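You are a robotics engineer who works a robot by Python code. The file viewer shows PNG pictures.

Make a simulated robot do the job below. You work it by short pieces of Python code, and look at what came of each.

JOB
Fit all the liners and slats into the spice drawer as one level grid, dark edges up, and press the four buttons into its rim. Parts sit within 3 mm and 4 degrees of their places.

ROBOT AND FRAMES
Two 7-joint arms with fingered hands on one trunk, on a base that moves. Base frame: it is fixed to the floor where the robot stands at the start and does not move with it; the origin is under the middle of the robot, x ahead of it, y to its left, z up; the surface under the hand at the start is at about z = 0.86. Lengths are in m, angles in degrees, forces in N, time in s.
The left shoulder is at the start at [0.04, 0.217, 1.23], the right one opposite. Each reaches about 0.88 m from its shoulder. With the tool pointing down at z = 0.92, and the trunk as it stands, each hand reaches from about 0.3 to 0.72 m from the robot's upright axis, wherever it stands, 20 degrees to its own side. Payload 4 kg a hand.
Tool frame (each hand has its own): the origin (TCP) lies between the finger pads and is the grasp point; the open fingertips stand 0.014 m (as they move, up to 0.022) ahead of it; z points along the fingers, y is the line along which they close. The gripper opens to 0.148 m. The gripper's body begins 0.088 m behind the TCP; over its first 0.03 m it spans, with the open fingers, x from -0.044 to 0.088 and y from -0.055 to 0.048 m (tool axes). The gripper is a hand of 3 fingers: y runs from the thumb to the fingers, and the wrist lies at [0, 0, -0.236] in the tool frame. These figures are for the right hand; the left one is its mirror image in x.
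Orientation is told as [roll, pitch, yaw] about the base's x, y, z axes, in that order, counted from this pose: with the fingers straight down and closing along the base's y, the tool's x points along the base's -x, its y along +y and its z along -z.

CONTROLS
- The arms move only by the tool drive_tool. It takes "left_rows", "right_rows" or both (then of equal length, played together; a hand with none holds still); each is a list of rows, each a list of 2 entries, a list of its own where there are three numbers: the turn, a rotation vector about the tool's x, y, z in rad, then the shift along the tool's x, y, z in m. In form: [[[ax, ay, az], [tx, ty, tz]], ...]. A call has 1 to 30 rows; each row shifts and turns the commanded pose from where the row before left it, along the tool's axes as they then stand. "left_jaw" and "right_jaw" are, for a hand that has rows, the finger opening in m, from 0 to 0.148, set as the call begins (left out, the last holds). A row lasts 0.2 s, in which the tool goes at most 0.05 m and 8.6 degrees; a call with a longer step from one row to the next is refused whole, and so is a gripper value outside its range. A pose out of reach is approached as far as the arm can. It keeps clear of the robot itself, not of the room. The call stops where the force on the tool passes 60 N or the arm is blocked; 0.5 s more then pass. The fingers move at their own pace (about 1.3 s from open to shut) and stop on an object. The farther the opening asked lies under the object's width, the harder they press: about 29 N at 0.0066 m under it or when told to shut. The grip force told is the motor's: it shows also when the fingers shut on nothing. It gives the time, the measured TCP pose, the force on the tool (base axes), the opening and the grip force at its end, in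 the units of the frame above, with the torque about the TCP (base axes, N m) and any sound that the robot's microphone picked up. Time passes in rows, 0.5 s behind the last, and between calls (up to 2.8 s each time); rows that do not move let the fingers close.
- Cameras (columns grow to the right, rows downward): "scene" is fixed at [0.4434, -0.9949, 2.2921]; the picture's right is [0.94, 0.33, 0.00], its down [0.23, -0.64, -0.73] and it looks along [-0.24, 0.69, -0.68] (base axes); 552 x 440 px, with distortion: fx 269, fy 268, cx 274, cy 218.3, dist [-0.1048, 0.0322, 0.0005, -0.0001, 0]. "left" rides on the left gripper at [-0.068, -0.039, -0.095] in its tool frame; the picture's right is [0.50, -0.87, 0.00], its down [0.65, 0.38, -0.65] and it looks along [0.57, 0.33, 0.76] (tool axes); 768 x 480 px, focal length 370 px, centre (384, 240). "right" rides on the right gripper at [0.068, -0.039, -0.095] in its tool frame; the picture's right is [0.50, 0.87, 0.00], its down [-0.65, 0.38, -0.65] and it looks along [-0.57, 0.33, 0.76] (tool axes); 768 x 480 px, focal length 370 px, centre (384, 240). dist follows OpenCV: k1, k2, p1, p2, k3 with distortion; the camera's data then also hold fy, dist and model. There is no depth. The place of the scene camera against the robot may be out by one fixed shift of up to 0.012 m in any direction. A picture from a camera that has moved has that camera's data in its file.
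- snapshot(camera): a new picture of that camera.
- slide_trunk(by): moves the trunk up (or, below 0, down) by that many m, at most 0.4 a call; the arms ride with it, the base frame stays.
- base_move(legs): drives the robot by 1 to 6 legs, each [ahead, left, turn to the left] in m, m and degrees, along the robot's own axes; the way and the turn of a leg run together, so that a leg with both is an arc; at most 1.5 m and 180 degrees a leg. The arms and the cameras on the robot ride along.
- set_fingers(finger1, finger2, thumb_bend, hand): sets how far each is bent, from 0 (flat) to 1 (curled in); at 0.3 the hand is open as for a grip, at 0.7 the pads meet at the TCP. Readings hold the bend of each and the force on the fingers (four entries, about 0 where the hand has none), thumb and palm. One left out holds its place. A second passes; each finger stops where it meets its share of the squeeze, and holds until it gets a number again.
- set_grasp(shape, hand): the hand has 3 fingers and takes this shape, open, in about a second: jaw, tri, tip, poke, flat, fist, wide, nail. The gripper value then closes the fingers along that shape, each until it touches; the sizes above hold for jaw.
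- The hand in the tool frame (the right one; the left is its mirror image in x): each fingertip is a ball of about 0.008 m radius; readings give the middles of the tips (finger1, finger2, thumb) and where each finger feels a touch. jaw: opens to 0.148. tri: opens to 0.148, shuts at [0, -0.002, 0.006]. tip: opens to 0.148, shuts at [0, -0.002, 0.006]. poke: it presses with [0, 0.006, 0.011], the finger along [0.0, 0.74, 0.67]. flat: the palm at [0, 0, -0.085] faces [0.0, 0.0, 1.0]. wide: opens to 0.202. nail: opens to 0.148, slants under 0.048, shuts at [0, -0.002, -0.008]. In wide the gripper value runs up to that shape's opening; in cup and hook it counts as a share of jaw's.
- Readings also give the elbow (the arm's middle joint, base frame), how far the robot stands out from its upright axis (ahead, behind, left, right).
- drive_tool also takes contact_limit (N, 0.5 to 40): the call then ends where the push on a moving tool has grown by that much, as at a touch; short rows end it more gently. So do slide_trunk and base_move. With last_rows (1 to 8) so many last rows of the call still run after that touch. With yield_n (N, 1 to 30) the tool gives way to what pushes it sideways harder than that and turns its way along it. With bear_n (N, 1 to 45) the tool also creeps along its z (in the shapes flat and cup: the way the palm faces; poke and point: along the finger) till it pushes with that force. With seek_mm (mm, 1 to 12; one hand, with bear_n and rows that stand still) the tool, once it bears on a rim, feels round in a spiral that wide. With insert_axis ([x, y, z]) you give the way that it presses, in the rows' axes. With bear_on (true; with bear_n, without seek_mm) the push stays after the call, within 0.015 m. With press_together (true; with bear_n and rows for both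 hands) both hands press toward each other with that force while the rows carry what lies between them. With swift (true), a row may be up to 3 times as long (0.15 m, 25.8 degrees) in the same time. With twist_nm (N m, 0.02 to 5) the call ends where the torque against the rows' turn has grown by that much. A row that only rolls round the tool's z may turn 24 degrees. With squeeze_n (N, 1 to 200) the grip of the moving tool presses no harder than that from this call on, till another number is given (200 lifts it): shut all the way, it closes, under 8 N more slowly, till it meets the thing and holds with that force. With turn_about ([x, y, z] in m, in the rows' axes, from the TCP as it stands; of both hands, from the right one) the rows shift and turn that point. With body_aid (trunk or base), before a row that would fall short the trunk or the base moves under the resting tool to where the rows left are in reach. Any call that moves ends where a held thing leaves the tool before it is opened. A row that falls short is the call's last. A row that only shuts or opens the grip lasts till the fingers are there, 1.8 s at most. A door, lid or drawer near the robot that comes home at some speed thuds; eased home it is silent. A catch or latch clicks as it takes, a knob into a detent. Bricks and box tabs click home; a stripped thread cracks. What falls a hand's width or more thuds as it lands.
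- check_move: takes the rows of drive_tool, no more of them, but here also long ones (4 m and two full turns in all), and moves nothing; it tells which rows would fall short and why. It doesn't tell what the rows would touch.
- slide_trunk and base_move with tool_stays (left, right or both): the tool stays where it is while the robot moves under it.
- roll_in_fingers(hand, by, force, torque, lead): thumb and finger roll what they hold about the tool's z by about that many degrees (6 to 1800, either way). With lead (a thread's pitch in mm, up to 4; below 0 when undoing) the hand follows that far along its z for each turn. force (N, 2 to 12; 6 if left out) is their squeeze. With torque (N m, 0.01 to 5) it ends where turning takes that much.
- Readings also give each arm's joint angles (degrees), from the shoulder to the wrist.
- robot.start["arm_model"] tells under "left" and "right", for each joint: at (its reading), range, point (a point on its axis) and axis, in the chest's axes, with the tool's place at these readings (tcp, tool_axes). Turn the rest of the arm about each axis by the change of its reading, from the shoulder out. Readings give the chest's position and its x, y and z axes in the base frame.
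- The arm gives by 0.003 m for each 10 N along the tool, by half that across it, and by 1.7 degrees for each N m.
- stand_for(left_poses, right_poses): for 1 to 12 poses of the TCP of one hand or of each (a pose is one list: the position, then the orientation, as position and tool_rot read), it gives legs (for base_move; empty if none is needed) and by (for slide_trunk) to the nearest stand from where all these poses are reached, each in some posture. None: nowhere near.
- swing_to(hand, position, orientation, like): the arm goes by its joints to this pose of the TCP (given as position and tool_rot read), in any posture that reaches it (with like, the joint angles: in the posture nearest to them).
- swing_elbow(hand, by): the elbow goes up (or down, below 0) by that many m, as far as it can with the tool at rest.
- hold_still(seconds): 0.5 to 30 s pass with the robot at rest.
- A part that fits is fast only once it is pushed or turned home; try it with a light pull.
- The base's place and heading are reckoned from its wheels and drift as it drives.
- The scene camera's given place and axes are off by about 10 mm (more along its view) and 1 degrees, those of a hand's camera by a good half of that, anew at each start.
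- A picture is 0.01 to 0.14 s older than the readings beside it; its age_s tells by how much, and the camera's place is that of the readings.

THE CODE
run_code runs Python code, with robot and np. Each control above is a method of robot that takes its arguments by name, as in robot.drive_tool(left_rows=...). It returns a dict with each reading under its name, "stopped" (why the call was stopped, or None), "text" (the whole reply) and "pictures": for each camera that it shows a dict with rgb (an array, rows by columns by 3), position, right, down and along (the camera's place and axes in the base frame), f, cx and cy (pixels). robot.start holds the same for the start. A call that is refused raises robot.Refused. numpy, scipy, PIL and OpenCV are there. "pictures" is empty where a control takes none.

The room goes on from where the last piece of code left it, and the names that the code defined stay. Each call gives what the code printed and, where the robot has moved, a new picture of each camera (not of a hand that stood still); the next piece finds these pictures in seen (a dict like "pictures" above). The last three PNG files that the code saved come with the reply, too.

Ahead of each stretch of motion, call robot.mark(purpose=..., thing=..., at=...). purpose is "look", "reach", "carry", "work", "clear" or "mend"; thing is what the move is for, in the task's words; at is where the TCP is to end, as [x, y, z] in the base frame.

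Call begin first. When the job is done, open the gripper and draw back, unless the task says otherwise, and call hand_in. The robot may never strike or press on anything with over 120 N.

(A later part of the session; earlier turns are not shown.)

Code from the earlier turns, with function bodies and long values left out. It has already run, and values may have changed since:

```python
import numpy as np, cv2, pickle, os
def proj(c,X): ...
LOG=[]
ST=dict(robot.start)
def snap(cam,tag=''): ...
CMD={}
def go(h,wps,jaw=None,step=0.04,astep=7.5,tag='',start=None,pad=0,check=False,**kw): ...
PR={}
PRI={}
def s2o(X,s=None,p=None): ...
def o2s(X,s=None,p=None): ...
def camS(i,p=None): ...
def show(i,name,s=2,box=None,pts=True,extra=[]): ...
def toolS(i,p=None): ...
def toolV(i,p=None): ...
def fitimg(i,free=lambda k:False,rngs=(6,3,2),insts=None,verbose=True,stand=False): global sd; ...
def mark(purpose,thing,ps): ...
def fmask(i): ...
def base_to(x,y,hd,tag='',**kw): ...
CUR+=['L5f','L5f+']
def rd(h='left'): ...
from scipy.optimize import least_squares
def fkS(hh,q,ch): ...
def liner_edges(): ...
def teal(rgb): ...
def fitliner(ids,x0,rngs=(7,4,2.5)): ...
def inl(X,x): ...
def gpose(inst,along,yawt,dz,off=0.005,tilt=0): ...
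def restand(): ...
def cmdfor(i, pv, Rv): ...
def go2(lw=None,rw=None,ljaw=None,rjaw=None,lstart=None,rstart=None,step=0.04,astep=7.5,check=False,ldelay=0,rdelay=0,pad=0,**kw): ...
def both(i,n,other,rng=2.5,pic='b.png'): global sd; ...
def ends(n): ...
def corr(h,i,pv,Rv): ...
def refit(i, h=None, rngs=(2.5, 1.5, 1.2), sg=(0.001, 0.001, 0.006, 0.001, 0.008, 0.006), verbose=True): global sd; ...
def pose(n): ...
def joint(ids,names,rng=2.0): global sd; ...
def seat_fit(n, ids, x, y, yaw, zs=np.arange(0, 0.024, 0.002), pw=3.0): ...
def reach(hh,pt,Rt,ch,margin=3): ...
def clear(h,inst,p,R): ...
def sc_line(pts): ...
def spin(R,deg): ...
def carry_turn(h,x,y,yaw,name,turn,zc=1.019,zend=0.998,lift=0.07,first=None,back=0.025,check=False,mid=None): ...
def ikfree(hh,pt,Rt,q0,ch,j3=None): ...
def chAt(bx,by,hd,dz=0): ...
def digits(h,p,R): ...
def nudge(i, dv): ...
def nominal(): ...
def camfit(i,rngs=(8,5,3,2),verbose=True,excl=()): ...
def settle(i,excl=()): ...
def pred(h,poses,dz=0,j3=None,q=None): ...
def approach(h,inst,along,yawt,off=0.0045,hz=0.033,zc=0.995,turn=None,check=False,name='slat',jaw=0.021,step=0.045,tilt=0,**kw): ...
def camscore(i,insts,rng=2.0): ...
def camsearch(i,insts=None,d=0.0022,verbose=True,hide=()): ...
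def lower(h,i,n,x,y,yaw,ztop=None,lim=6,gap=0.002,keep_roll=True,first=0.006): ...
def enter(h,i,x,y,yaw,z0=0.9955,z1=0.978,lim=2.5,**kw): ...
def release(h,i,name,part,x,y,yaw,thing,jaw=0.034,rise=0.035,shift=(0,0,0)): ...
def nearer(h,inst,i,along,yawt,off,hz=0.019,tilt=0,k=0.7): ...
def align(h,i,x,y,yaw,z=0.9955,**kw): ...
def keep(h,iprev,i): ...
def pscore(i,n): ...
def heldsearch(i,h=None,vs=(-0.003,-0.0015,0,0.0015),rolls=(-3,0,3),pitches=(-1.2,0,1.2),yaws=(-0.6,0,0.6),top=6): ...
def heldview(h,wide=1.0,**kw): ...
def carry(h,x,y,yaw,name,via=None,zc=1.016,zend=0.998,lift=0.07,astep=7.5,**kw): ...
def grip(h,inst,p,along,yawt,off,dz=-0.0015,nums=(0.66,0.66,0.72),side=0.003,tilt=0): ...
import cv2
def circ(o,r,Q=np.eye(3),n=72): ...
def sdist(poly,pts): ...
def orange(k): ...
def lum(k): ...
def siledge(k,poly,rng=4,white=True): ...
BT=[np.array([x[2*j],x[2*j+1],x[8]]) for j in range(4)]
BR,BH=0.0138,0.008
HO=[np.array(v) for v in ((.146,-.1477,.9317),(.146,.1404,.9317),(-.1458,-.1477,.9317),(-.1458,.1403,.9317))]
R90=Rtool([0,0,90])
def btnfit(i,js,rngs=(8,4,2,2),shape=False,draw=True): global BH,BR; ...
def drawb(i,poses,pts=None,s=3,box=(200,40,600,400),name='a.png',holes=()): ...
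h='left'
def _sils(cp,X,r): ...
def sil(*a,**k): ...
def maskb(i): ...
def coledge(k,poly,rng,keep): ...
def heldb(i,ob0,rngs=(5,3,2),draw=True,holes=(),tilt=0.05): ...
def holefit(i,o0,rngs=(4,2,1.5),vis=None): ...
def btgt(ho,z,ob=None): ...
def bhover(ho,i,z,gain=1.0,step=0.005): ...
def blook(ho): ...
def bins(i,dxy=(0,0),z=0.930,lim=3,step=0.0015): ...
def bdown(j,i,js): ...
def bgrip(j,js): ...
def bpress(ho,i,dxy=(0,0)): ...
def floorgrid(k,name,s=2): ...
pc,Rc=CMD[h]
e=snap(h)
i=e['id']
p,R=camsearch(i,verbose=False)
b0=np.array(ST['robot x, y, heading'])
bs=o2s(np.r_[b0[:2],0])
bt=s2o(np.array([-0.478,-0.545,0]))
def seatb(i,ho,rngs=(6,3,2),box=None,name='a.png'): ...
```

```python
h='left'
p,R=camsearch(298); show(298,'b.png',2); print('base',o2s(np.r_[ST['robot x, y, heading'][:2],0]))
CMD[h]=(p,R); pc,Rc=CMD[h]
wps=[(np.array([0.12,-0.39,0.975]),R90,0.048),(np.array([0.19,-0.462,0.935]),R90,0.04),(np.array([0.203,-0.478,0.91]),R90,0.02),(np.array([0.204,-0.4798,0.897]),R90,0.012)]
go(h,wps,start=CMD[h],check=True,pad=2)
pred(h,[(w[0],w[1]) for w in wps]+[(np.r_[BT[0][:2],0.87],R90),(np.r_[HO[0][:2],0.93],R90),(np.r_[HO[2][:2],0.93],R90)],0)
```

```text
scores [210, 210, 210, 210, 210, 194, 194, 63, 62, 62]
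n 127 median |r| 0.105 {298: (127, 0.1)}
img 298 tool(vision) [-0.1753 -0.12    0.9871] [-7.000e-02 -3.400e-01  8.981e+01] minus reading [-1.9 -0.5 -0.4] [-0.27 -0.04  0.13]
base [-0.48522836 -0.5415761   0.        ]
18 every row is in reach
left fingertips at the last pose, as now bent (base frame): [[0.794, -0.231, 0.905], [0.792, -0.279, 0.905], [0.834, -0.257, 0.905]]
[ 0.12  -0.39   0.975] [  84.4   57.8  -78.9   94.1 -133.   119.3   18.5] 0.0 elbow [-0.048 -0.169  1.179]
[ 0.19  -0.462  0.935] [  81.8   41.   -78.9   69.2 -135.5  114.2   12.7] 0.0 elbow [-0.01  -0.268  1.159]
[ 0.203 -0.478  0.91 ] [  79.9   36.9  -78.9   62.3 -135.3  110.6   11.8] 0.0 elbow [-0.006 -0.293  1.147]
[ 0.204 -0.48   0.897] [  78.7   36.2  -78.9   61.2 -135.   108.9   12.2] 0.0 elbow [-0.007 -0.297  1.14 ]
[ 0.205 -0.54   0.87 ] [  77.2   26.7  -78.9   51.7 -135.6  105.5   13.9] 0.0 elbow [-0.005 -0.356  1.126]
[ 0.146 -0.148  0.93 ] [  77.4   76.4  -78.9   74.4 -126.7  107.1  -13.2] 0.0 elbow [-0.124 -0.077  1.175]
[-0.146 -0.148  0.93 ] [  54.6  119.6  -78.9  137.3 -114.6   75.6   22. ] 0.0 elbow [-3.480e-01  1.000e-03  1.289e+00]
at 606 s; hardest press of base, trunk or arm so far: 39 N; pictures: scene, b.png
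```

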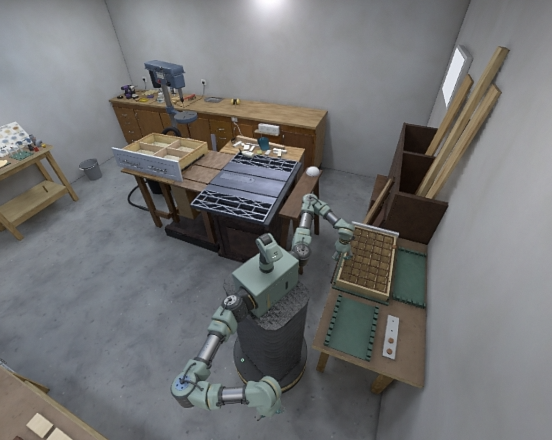

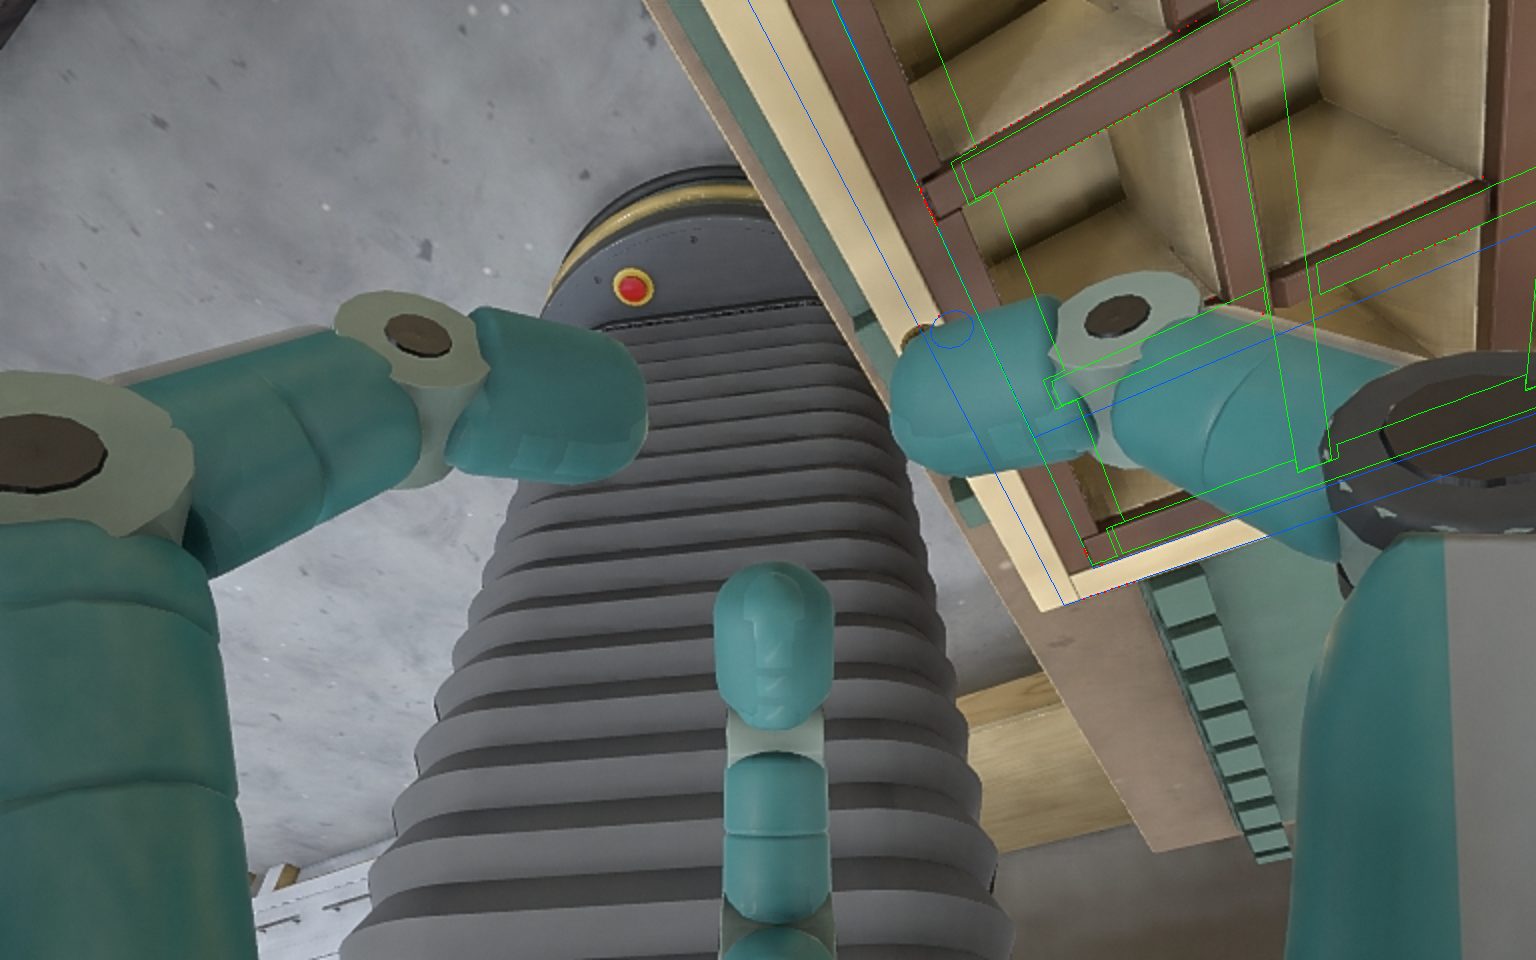

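```python
print({k:round(v,4) for k,v in PR.items() if k.startswith('s7_') or k.startswith('s8_')})
ks=[f'i298_{a}' for a in('tx','ty','tz','rx','ry','rz')]
res=[]
s8=[PR['s8_x'],PR['s8_y'],PR['s8_a']]
for dx in (-0.016,-0.012,-0.009,-0.006,-0.003,0):
    for k in ks: PR[k]=0
    PR['s8_x'],PR['s8_y'],PR['s8_a']=s8[0]+dx,s8[1],PR['s7_a']
    fitimg(298,rngs=(5,3,2),insts=list(CUR),verbose=False); res.append((camscore(298,list(CUR)),dx,np.round(toolV(298)[0],4),np.round(toolS(298)[0],4)))
for r_ in res: print(r_)
```

```text
{'s7_x': 0.6237, 's7_y': 0.229, 's7_a': -0.0516, 's8_x': 0.6251, 's8_y': 0.2323, 's8_a': -0.0486}
(np.float64(274.77998603555767), -0.016, array([-0.16  , -0.1201,  0.987 ]), array([-0.157 , -0.1192,  0.9875]))
(np.float64(209.3605216329604), -0.012, array([-0.1633, -0.12  ,  0.9874]), array([-0.161 , -0.1195,  0.9875]))
(np.float64(488.0808005388525), -0.009, array([-0.1686, -0.12  ,  0.9877]), array([-0.164 , -0.1196,  0.9875]))
(np.float64(477.1529554991482), -0.006, array([-0.1687, -0.1201,  0.9873]), array([-0.167 , -0.1198,  0.9875]))
(np.float64(177.38913055958312), -0.003, array([-0.1723, -0.12  ,  0.9872]), array([-0.17  , -0.1199,  0.9875]))
(np.float64(208.61838551686972), 0, array([-0.1753, -0.1201,  0.9872]), array([-0.173 , -0.1201,  0.9875]))
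at 606 s; hardest press of base, trunk or arm so far: 39 N; pictures: none, as the robot has not moved
```

```python
for k in ks: PR[k]=0
PR['s8_x'],PR['s8_y'],PR['s8_a']=s8[0]-0.0045,s8[1],PR['s7_a']
for a_ in 'xya': PRI[f's8_{a_}']=PR[f's8_{a_}']
p,R=camsearch(298); show(298,'b.png',2); print(toolS(298)[0]); CMD[h]=(p,R)
```

```text
scores [483, 481, 481, 481, 479, 338, 329, 185, 181, 25]
n 522 median |r| 0.314 {298: (522, 0.31)}
img 298 tool(vision) [-0.1688 -0.1201  0.9874] [-0.26 -0.36 90.06] minus reading [-0.3 -0.2 -0.1] [-0.46 -0.06  0.2 ]
[-0.16848306 -0.11984113  0.9875    ]
at 606 s; hardest press of base, trunk or arm so far: 39 N; pictures: b.png
```

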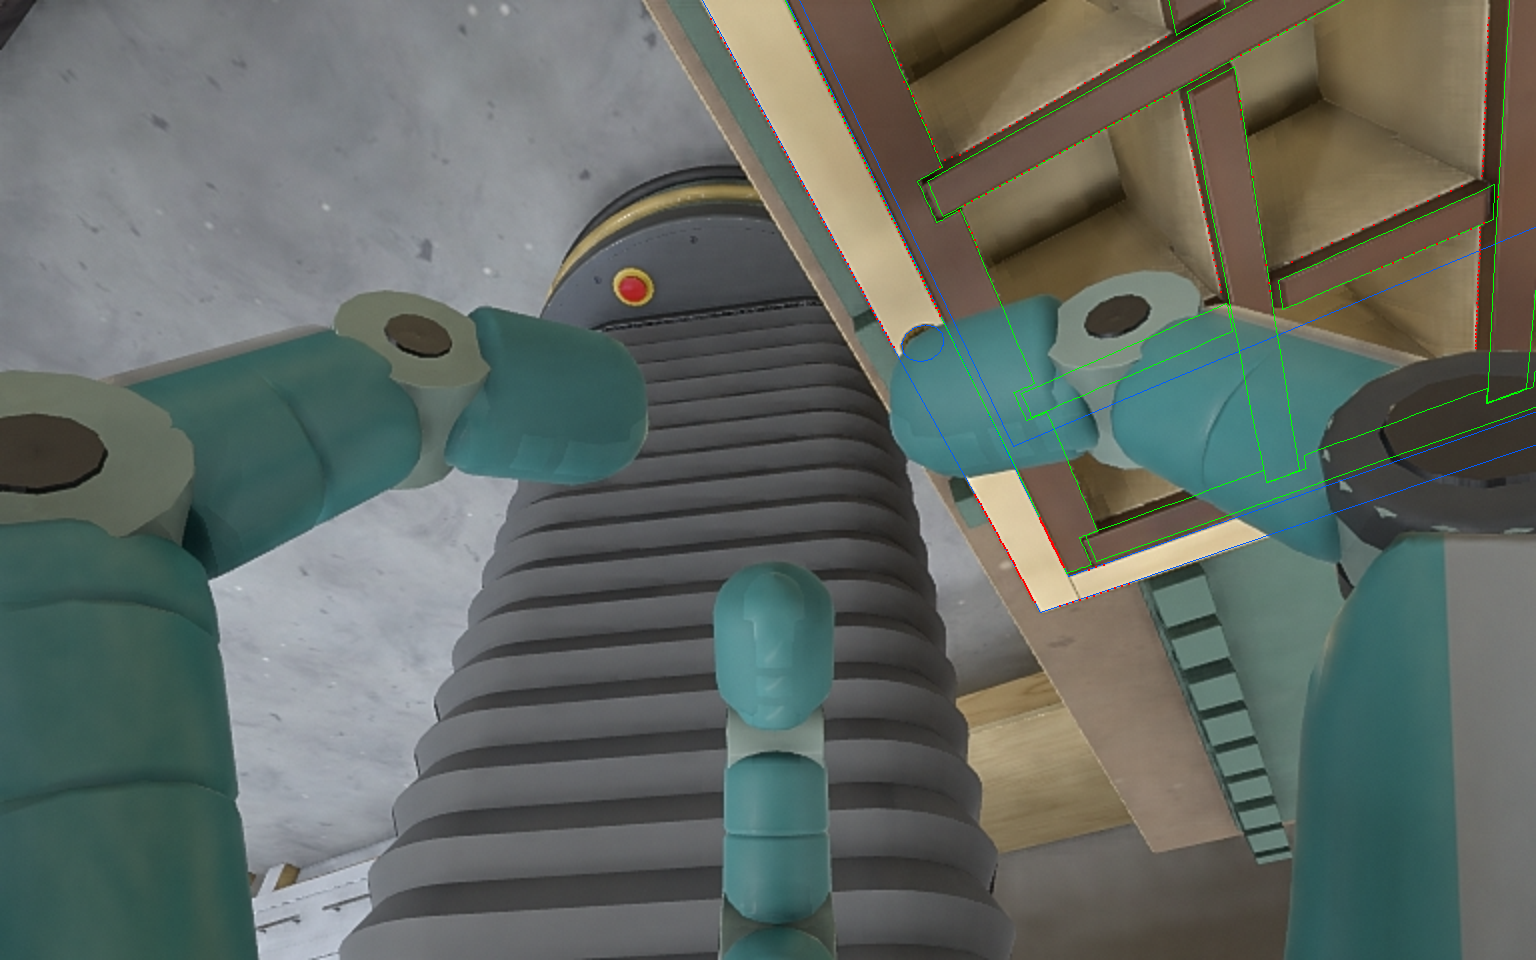

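```python
mark('reach','button',np.r_[BT[1][:2],0.871])
wps=[(np.array([0.12,-0.39,0.975]),R90,0.048),(np.array([0.19,-0.462,0.935]),R90,0.04),(np.array([0.203,-0.478,0.91]),R90,0.02),(np.array([0.2045,-0.4798,0.898]),R90,0.012)]
r=go(h,wps,start=CMD[h],pad=2); rd(h)
e=snap(h); i=e['id']; p,R=btnfit(i,[0,1],rngs=(14,8,4,2,2)); print('button in tool',np.round(R.T@(BT[1]-p),4))
```

```text
t 609.8 left [0.7994, -0.2579, 0.8976] [0.2, 0.1, 87.1] F [-0.3, -0.5, -1.1] T [0.01, -0.01, 0.01] w 0.0372 gf 0.0 q [75.5, 38.1, -73.5, 66.5, -140.0, 112.5, 12.7] chest z 1.1989 stopped: None
    left joints allow a turn about the tool's z of: [190.0, -170.0]
    hardest press of base, trunk or arm so far: 39 N
    stops so far: 4
tips [[-0.0238, 0.0131, -0.0079], [0.0244, 0.0131, -0.0074], [-0.0003, -0.028, -0.0076]] w 0.0372 ff [0.0, 0.0, 0.0, 0.1, 0.0, 0.1] bend [0.64, 0.64, 0.53]
img 299 tool [ 0.2022 -0.4813  0.8967] [ 0.32  0.15 90.1 ] minus reading [-1.7 -1.  -0.9] n [129, 143] r,h [0.0138 0.008 ] res 0.1
button in tool [-0.0015 -0.0029  0.0178]
at 610 s; hardest press of base, trunk or arm so far: 39 N; pictures: scene, left, a.png
```

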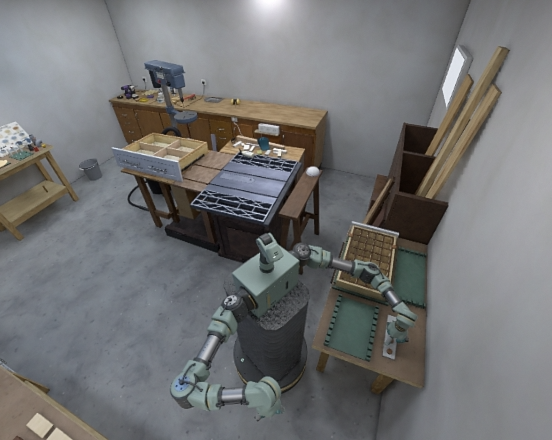

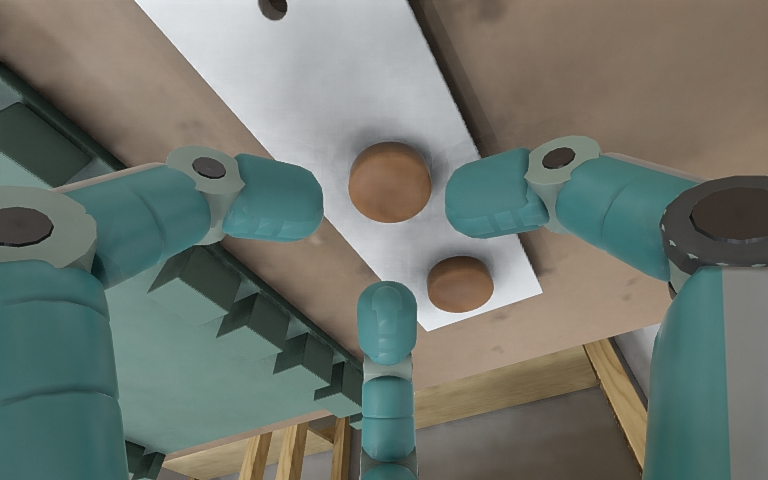

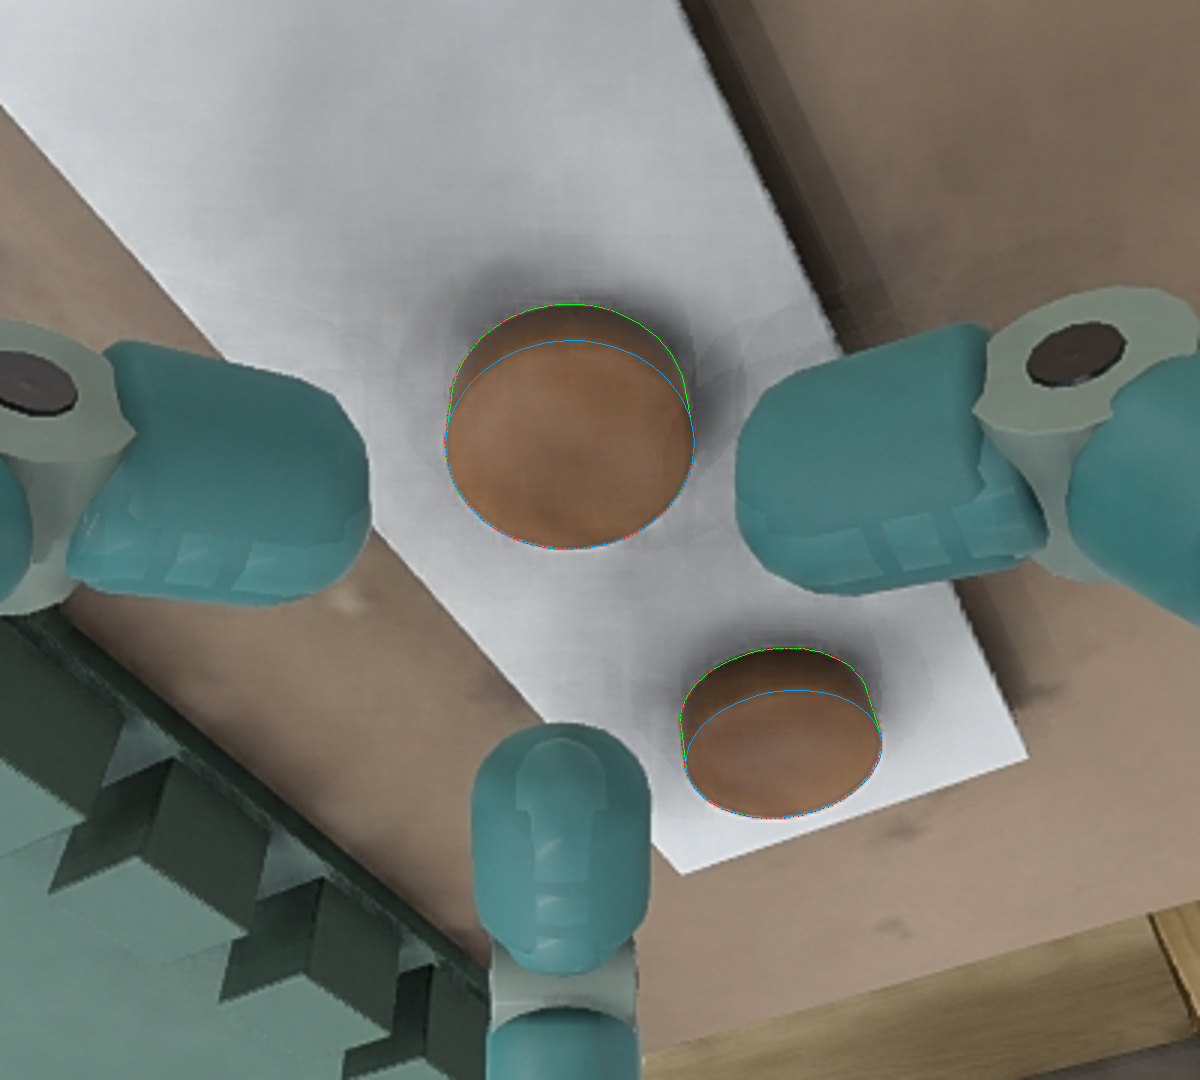

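```python
i=bdown(1,299,[0,1])
p,R=toolV(i); bt_=R.T@(BT[1]-p)
if np.hypot(bt_[0],bt_[1]+0.001)<0.0016 and bt_[2]<-0.0078: i=bgrip(1,[0])
else: print('not shut')
```

```text
t 612.9 left [0.8006, -0.2572, 0.8707] [0.0, -0.2, 87.1] F [0.0, 0.2, 0.2] T [0.06, -0.01, 0.0] w 0.0394 gf 0.0 q [72.9, 37.2, -73.1, 64.7, -140.3, 109.1, 13.3] chest z 1.1989 stopped: stopped in row 13 (left hand): the force on the tool changed by as much as was asked; the commanded pose now lies on the row's line, as far along as the tool got
    left joints allow a turn about the tool's z of: [190.0, -170.0]
    hardest press of base, trunk or arm so far: 39 N
    stops so far: 4
    stopped in row 13 (left hand): the force on the tool changed by as much as was asked; the commanded pose now lies on the row's line, as far along as the tool got
tips [[-0.0238, 0.0131, -0.0079], [0.0235, 0.0138, -0.0079], [-0.0006, -0.0273, -0.0084]] w 0.0394 ff [0.6, 0.2, 0.1, 0.0, 0.1, 0.1] bend [0.64, 0.64, 0.52]
left_touch: [[-0.0185, 0.0129, 0.0004], -, -]
img 300 tool [ 0.2047 -0.4811  0.8709] [-3.000e-02 -1.400e-01  9.005e+01] minus reading [-0.3 -1.5  0.2] n [109, 104] r,h [0.0138 0.008 ] res 0.2
button in tool [-0.0013 -0.0003 -0.0081]
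t 615.6 left [0.8012, -0.2575, 0.8696] [-0.1, -0.2, 87.1] F [0.0, 1.0, 2.3] T [0.01, -0.01, 0.01] w 0.0254 gf 5.6 q [72.8, 37.2, -73.1, 64.8, -140.3, 108.9, 13.5] chest z 1.1989 stopped: None
    left joints allow a turn about the tool's z of: [190.0, -170.0]
    hardest press of base, trunk or arm so far: 39 N
    stops so far: 4
tips [[-0.0165, 0.0092, -0.0091], [0.015, 0.0085, -0.0094], [0.0001, -0.0212, -0.0093]] w 0.0254 ff [5.2, 2.5, 0.1, 0.1, 5.0, 0.1] bend [0.69, 0.7, 0.56]
left_touch: [[-0.0134, 0.0071, -0.0073], [0.0112, 0.0054, -0.0096], [-0.0007, -0.0169, -0.008]]
img 301 tool [ 0.2041 -0.4819  0.8699] [-0.13 -0.28 90.05] minus reading [-1.5 -2.1  0.3] n [118] r,h [0.0138 0.008 ] res 0.18
button in tool [-0.0021 -0.0009 -0.0091]
held button top [-0.89 -1.06 -8.68] tilt [-0.8  1.1] sd [0.15 0.12 0.25] [0.7 0.6] n 182 res 0.18
at 616 s; hardest press of base, trunk or arm so far: 39 N; pictures: scene, left, a.png
```

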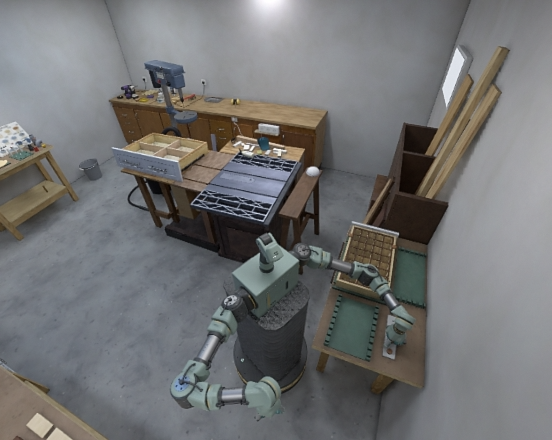

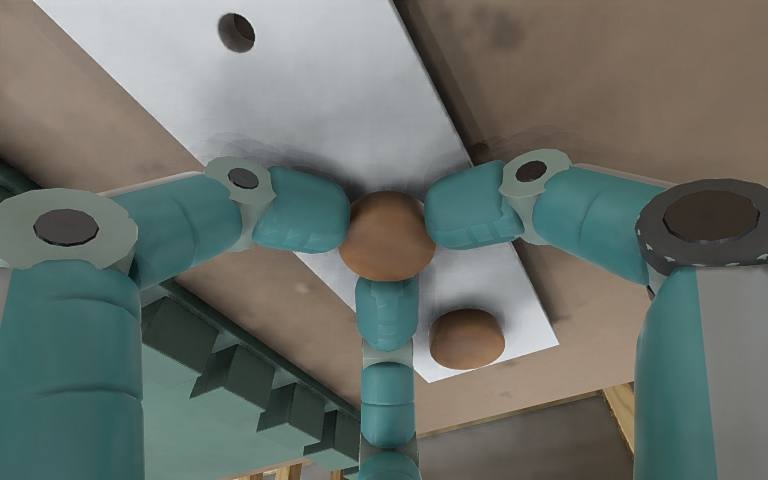

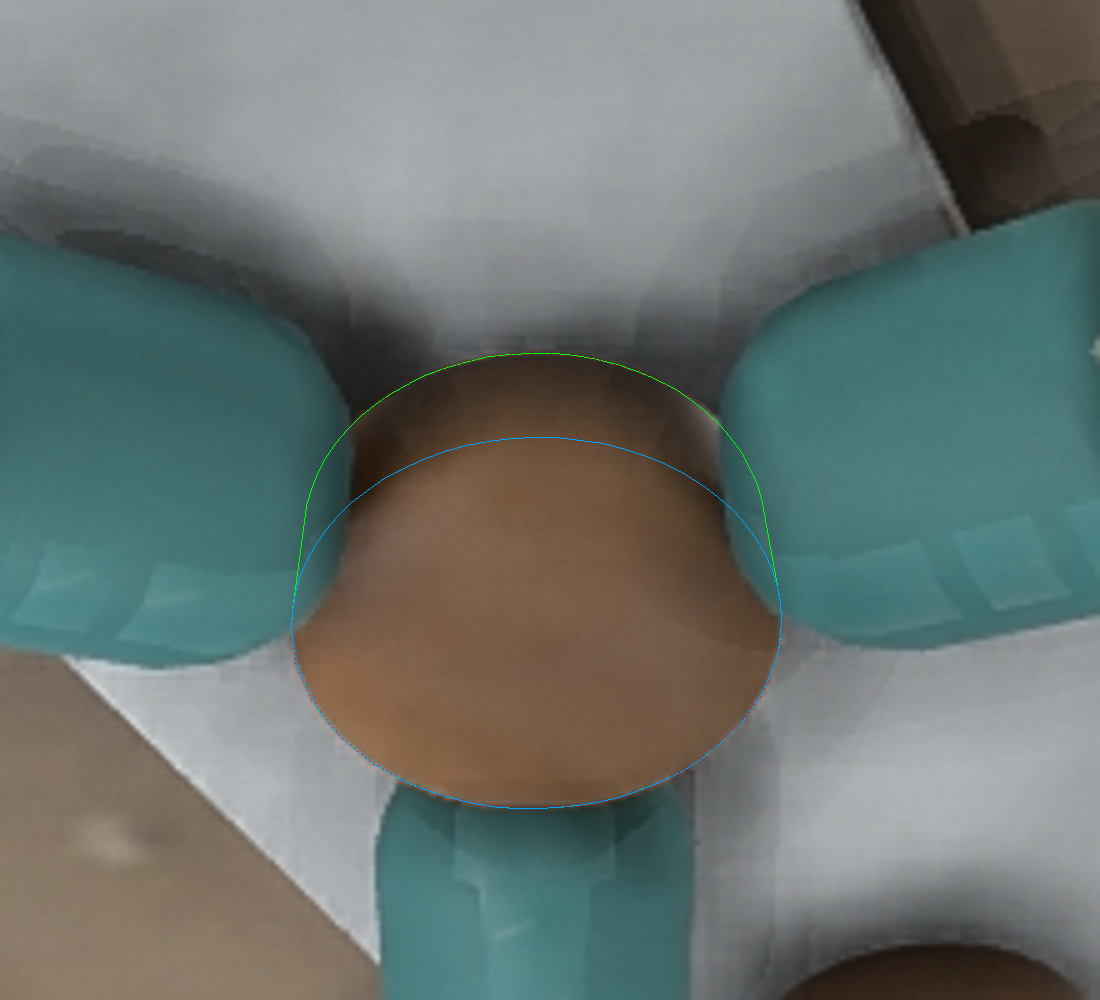

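```python
OB=np.array([-0.0011,-0.0014,-0.0092])
mark('carry','button',HO[0])
pc,Rc=CMD[h]; tgt=btgt(HO[0],0.962)+[-0.001,0,0]
wps=[(pc+[0,0.0005,0.024],Rc,0.008),(np.array([0.203,-0.47,0.928]),R90,0.02),(np.array([0.197,-0.43,0.96]),R90,0.03),(np.array([0.18,-0.34,0.974]),R90,0.045),(np.array([0.152,-0.195,0.972]),R90,0.04),(tgt+[0.002,-0.012,0.003],R90,0.02),(tgt,R90,0.012)]
r=go(h,wps,start=CMD[h],pad=2); rd(h)
e=snap(h); i=e['id']; maskb(i); p,R=camsearch(i)
ho=holefit(i,HO[0]); ob,Qb=heldb(i,OB,holes=[ho]); show(i,'b.png',2)
```

```text
t 620.3 left [0.7597, 0.0797, 0.9604] [0.4, 0.2, 86.6] F [0.2, -0.5, 0.6] T [0.0, 0.03, 0.02] w 0.0253 gf 5.0 q [80.1, 78.3, -77.5, 76.9, -129.5, 113.0, -16.3] chest z 1.1993 stopped: None
    left joints allow a turn about the tool's z of: [160.0, -200.0]
    hardest press of base, trunk or arm so far: 39 N
    stops so far: 4
tips [[-0.0171, 0.0087, -0.009], [0.0169, 0.0068, -0.009], [0.0001, -0.0212, -0.0093]] w 0.0253 ff [4.0, 2.2, 0.1, 0.0, 4.4, 0.0] bend [0.7, 0.7, 0.56]
left_touch: [[-0.0121, 0.0063, -0.0084], [0.0112, 0.005, -0.0089], [-0.001, -0.0157, -0.0091]]
scores [586, 586, 585, 580, 575, 571, 566, 352, 332, 209]
n 647 median |r| 0.364 {302: (647, 0.36)}
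img 302 tool(vision) [ 0.1472 -0.1476  0.9609] [ 0.17 -0.16 89.49] minus reading [ 0.5 -2.4  0.5] [-0.23 -0.36 -0.07]
hole [ 0.1459 -0.1481  0.0049] n 57 res 0.07
held button top [-0.88 -1.51 -8.99] tilt [-1.2  0.2] sd [0.15 0.11 0.23] [0.6 0.6] n 195 res 0.2
at 620 s; hardest press of base, trunk or arm so far: 39 N; pictures: scene, left, a.png, b.png
```

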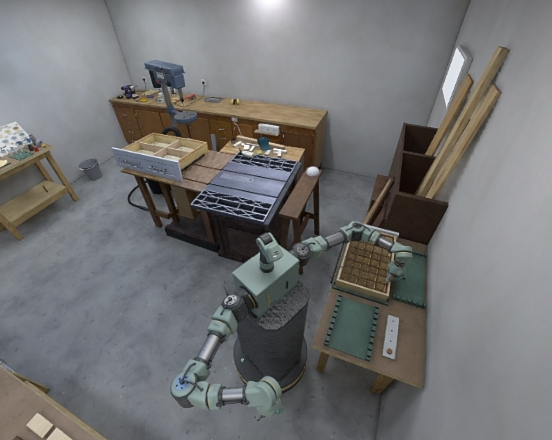

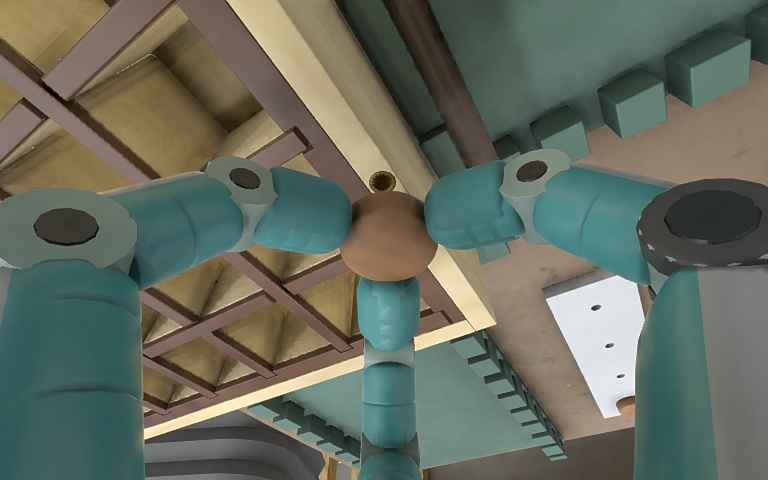

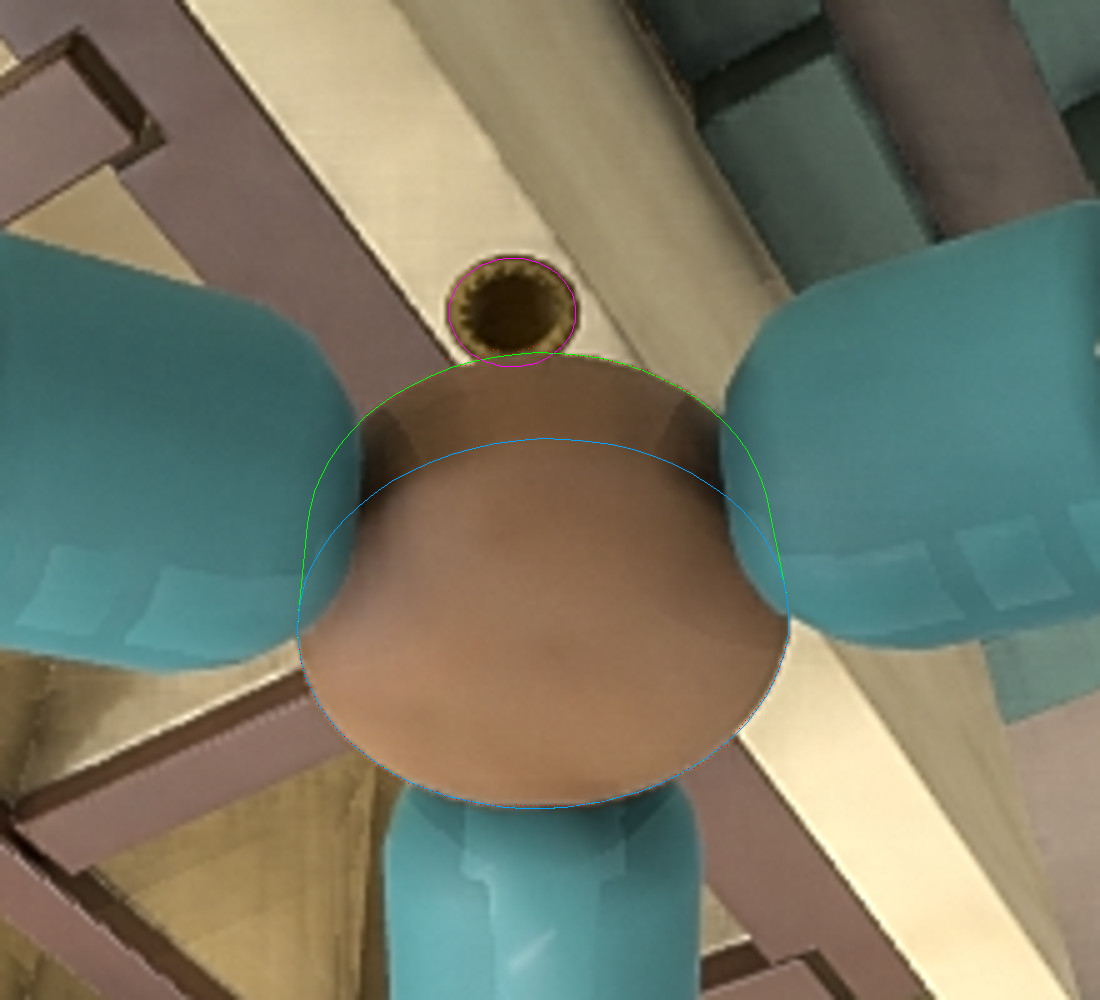

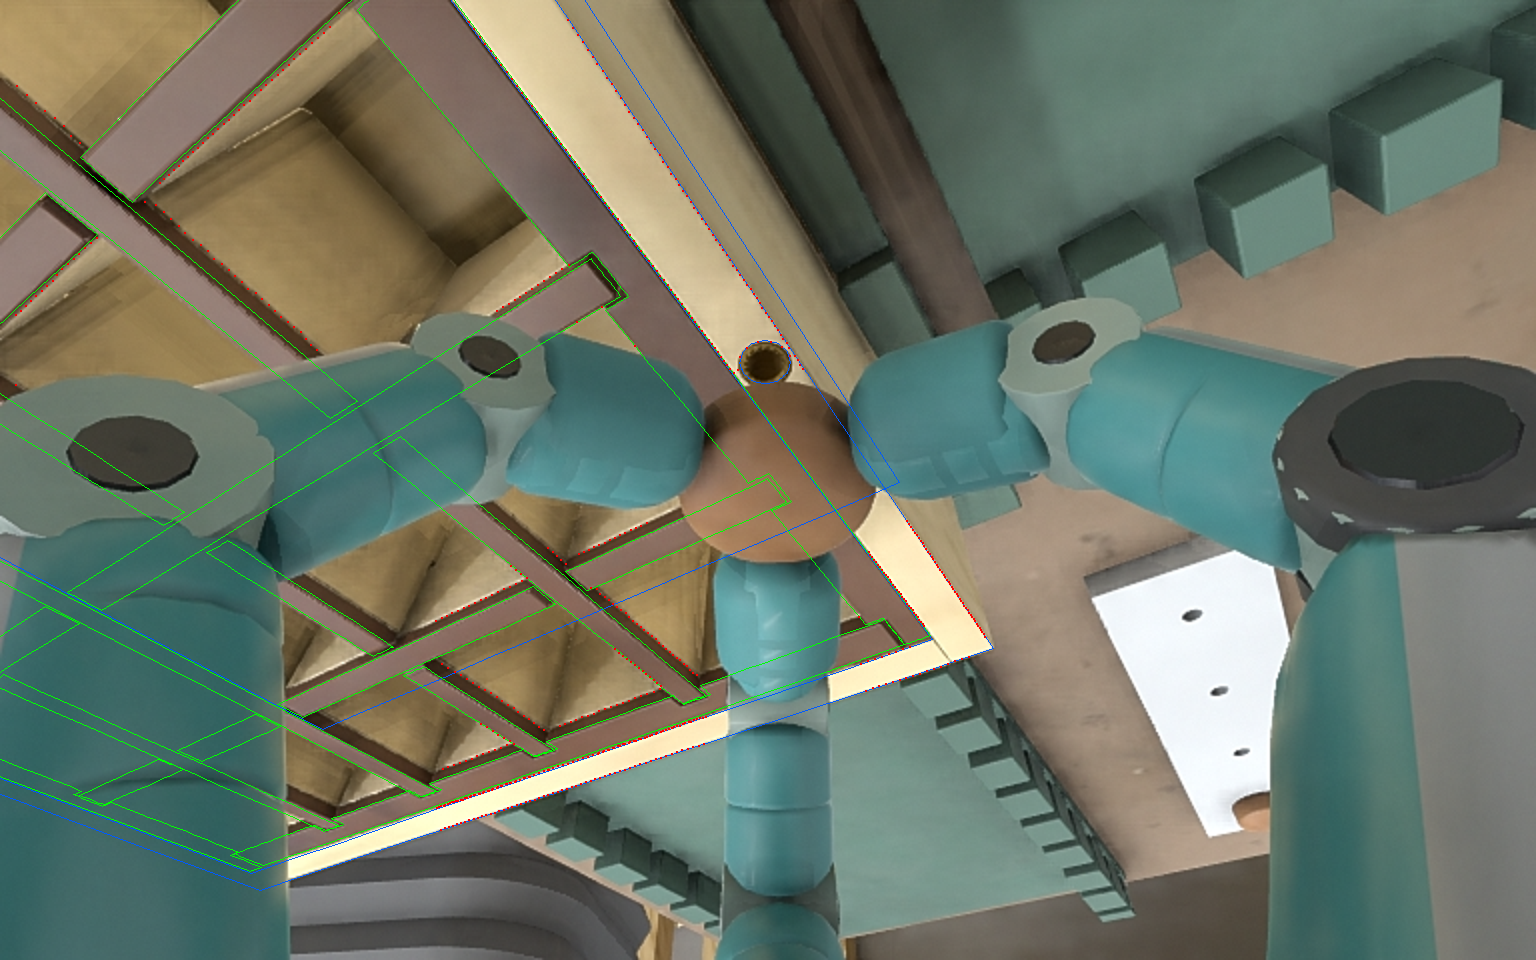

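```python
HO[0]=ho; OB=ob+[-0.0002,-0.0003,-0.0005]
i=bhover(HO[0],302,0.949,gain=0.85,step=0.006)
```

```text
t 621.5 left [0.756, 0.0765, 0.9489] [-0.2, 0.2, 87.0] F [0.1, 0.0, -0.2] T [0.01, 0.02, 0.0] w 0.0254 gf 4.9 q [77.6, 79.2, -76.9, 78.8, -127.5, 109.4, -13.0] chest z 1.1993 stopped: None
    left joints allow a turn about the tool's z of: [160.0, -190.0]
    hardest press of base, trunk or arm so far: 39 N
    stops so far: 4
tips [[-0.0182, 0.0096, -0.0087], [0.0153, 0.0091, -0.0091], [0.0005, -0.0224, -0.0091]] w 0.0254 ff [4.5, 2.4, 0.0, 0.1, 4.5, 0.0] bend [0.7, 0.7, 0.56]
left_touch: [[-0.012, 0.006, -0.0087], [0.0113, 0.0056, -0.0087], [-0.0001, -0.0156, -0.0086]]
held button top [-1.15 -1.66 -9.07] tilt [-2.1  1.5] sd [0.15 0.11 0.23] [0.7 0.6] n 183 res 0.19
img 303 tool [ 0.1433 -0.1499  0.9483] [-0.29  0.2  89.99] button top [ 0.1453 -0.1486  0.9579] off hole mm [-0.63 -0.42] tip off [-1.25 -1.01]
at 622 s; hardest press of base, trunk or arm so far: 39 N; pictures: scene, left, a.png
```

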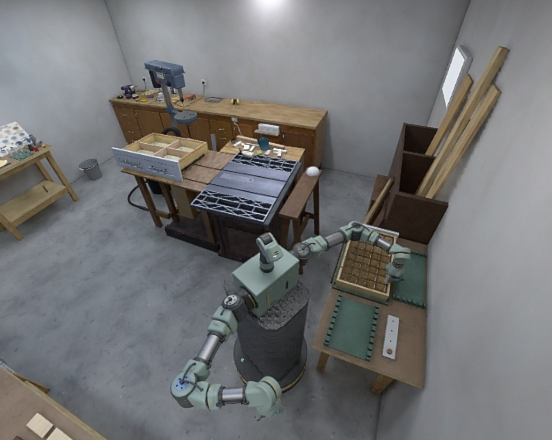

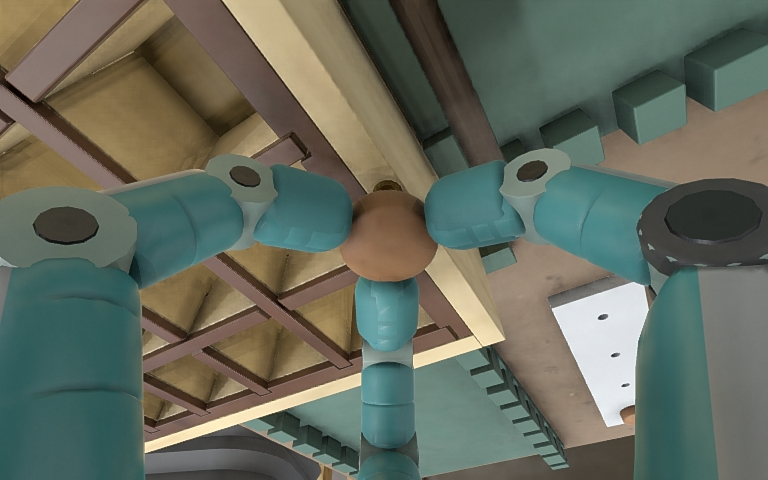

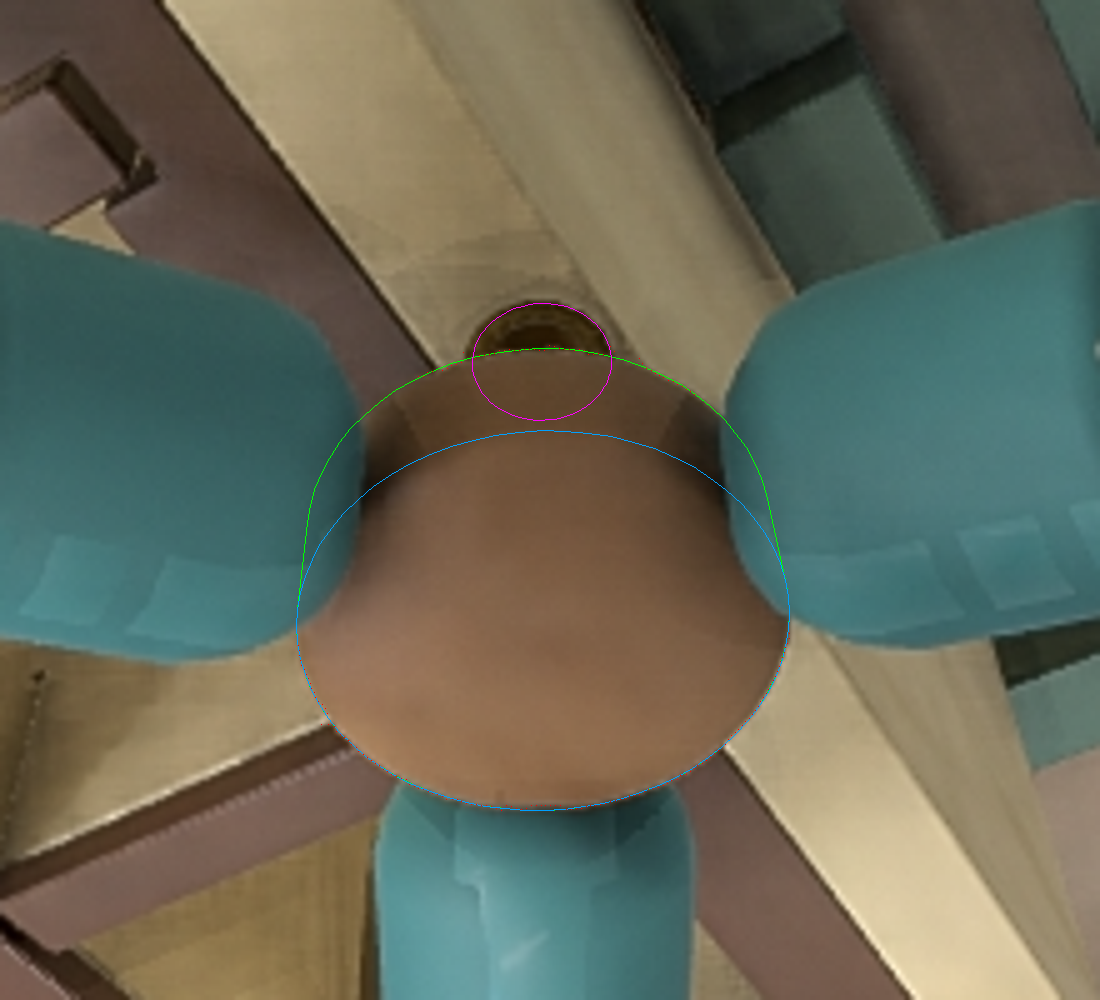

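```python
r=bins(303,(0.001,0.0006)); i=blook(HO[0])
```

```text
t 624.4 left [0.7569, 0.0782, 0.9304] [-0.2, 0.2, 87.0] F [0.5, -0.2, 1.6] T [0.01, -0.06, -0.01] w 0.0259 gf 4.8 q [74.9, 79.0, -76.8, 78.2, -125.6, 105.6, -11.6] chest z 1.1993 stopped: None
    left joints allow a turn about the tool's z of: [160.0, -190.0]
    hardest press of base, trunk or arm so far: 39 N
    stops so far: 4
tips [[-0.0166, 0.0093, -0.0092], [0.0176, 0.009, -0.0083], [-0.0007, -0.0212, -0.0085]] w 0.0259 ff [4.4, 1.9, 0.0, 0.0, 5.1, 0.0] bend [0.7, 0.7, 0.56]
left_touch: [[-0.0131, 0.0054, -0.008], [0.0111, 0.0045, -0.0092], [-0.0012, -0.0155, -0.0094]]
held button top [-0.97 -1.57 -9.67] tilt [-0.7  1.2] sd [0.17 0.1  0.25] [0.6 0.6] n 164 res 0.16
img 304 tool [ 0.1441 -0.1487  0.931 ] [-0.36  0.34 89.88] button top [ 0.146  -0.1475  0.9412] off hole mm [0.07 0.61] tip off [-0.04  0.09]
at 624 s; hardest press of base, trunk or arm so far: 39 N; pictures: scene, left, a.png
```

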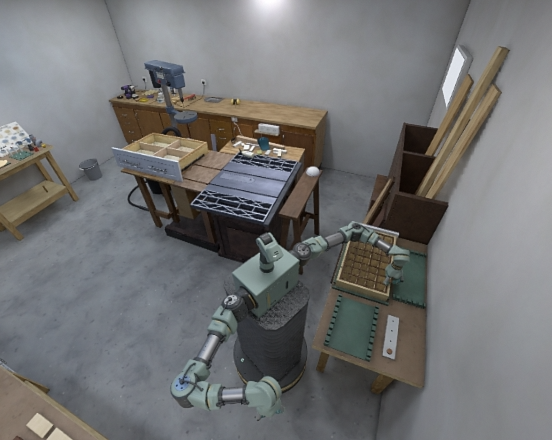

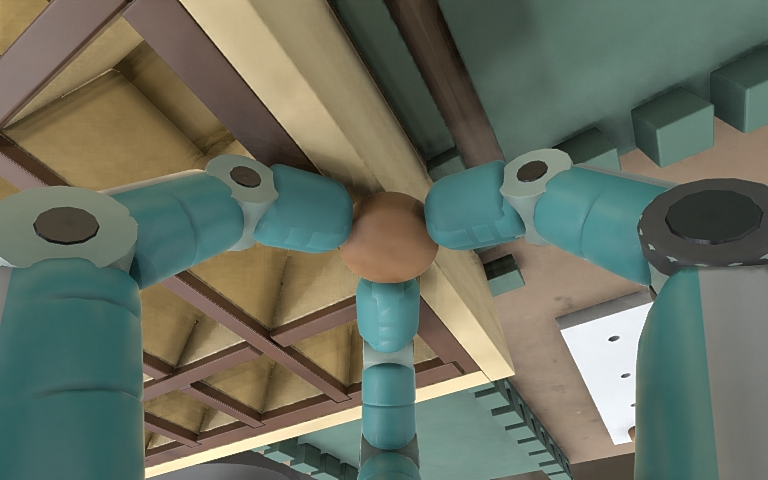

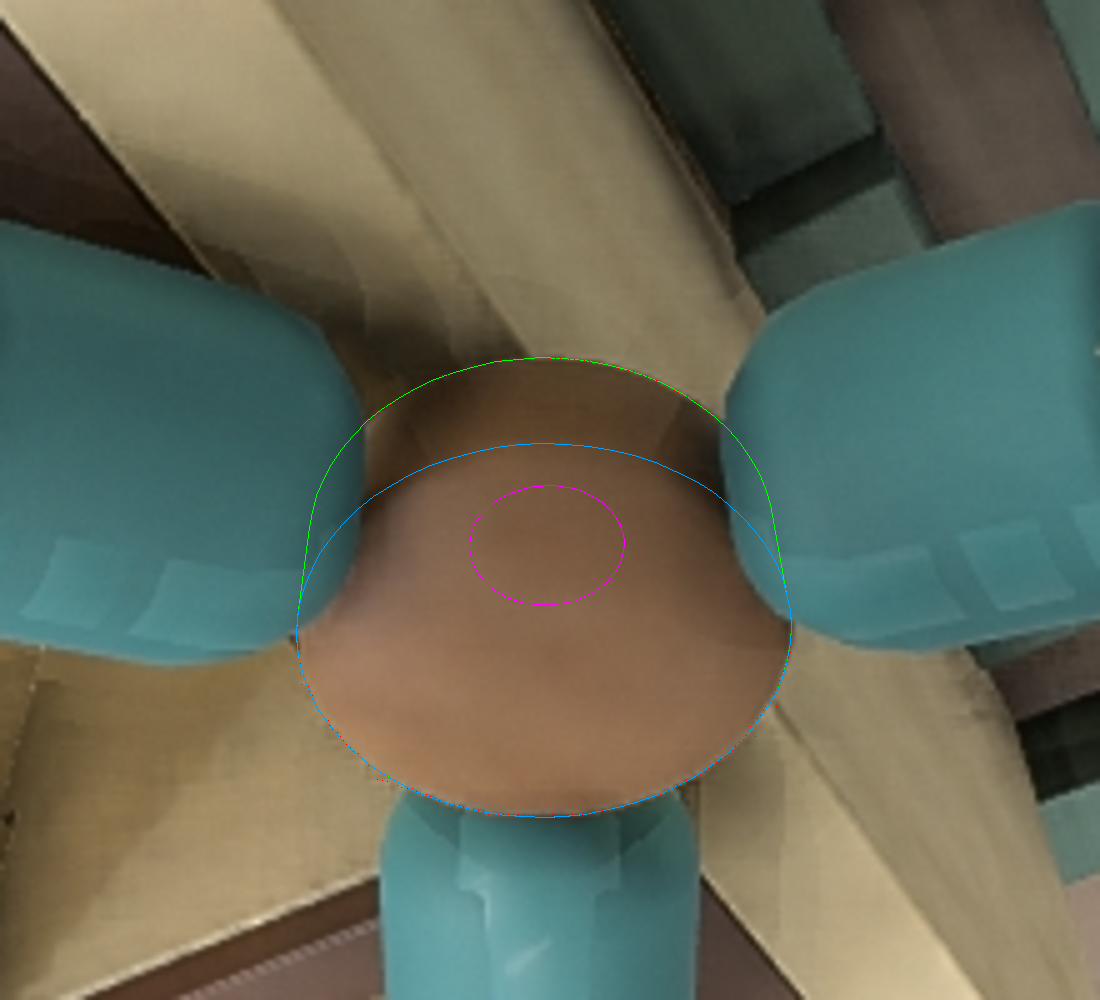

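```python
i=bpress(HO[0],304,dxy=(0.0,0.0005))
```

```text
t 626.4 left [0.7589, 0.0804, 0.9478] [-0.2, 0.2, 87.1] F [0.2, 0.5, -0.8] T [0.01, -0.02, 0.01] w 0.0359 gf 0.2 q [77.3, 78.8, -76.7, 77.6, -127.5, 109.2, -13.8] chest z 1.1993 stopped: None
    left joints allow a turn about the tool's z of: [160.0, -190.0]
    hardest press of base, trunk or arm so far: 39 N
    stops so far: 4
z 0.9478 F [0.2, 0.5, -0.8] ff [0.0, 0.1, 0.1, 0.1, 0.0, 0.1]
t 630.7 left [0.7589, 0.0793, 0.9436] [-0.4, 0.5, 87.2] F [-1.4, 1.5, 4.4] T [0.02, 0.05, -0.01] w 0.0 gf 28.4 q [76.3, 78.8, -76.3, 77.4, -126.9, 108.0, -13.2] chest z 1.2004 stopped: stopped in row 12 (left hand): the force on the tool changed by as much as was asked; the commanded pose now lies on the row's line, as far along as the tool got
    left joints allow a turn about the tool's z of: [160.0, -190.0]
    heard: snap
    hardest press of base, trunk or arm so far: 39 N
    stops so far: 4
    stopped in row 12 (left hand): the force on the tool changed by as much as was asked; the commanded pose now lies on the row's line, as far along as the tool got
tips [[-0.0049, 0.0023, -0.0082], [0.0051, 0.0019, -0.008], [0.0, -0.0058, -0.0093]] w 0.0 ff [0.0, 0.0, 0.0, 0.0, 0.1, 0.0] bend [0.76, 0.75, 0.64]
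heard: snap
button off its seat mm [-0.53  0.13  0.56] bias px 0.19 n 259
tool [ 0.1466 -0.1472  0.9428]
at 631 s; hardest press of base, trunk or arm so far: 39 N; pictures: scene, left, b.png, a.png
```

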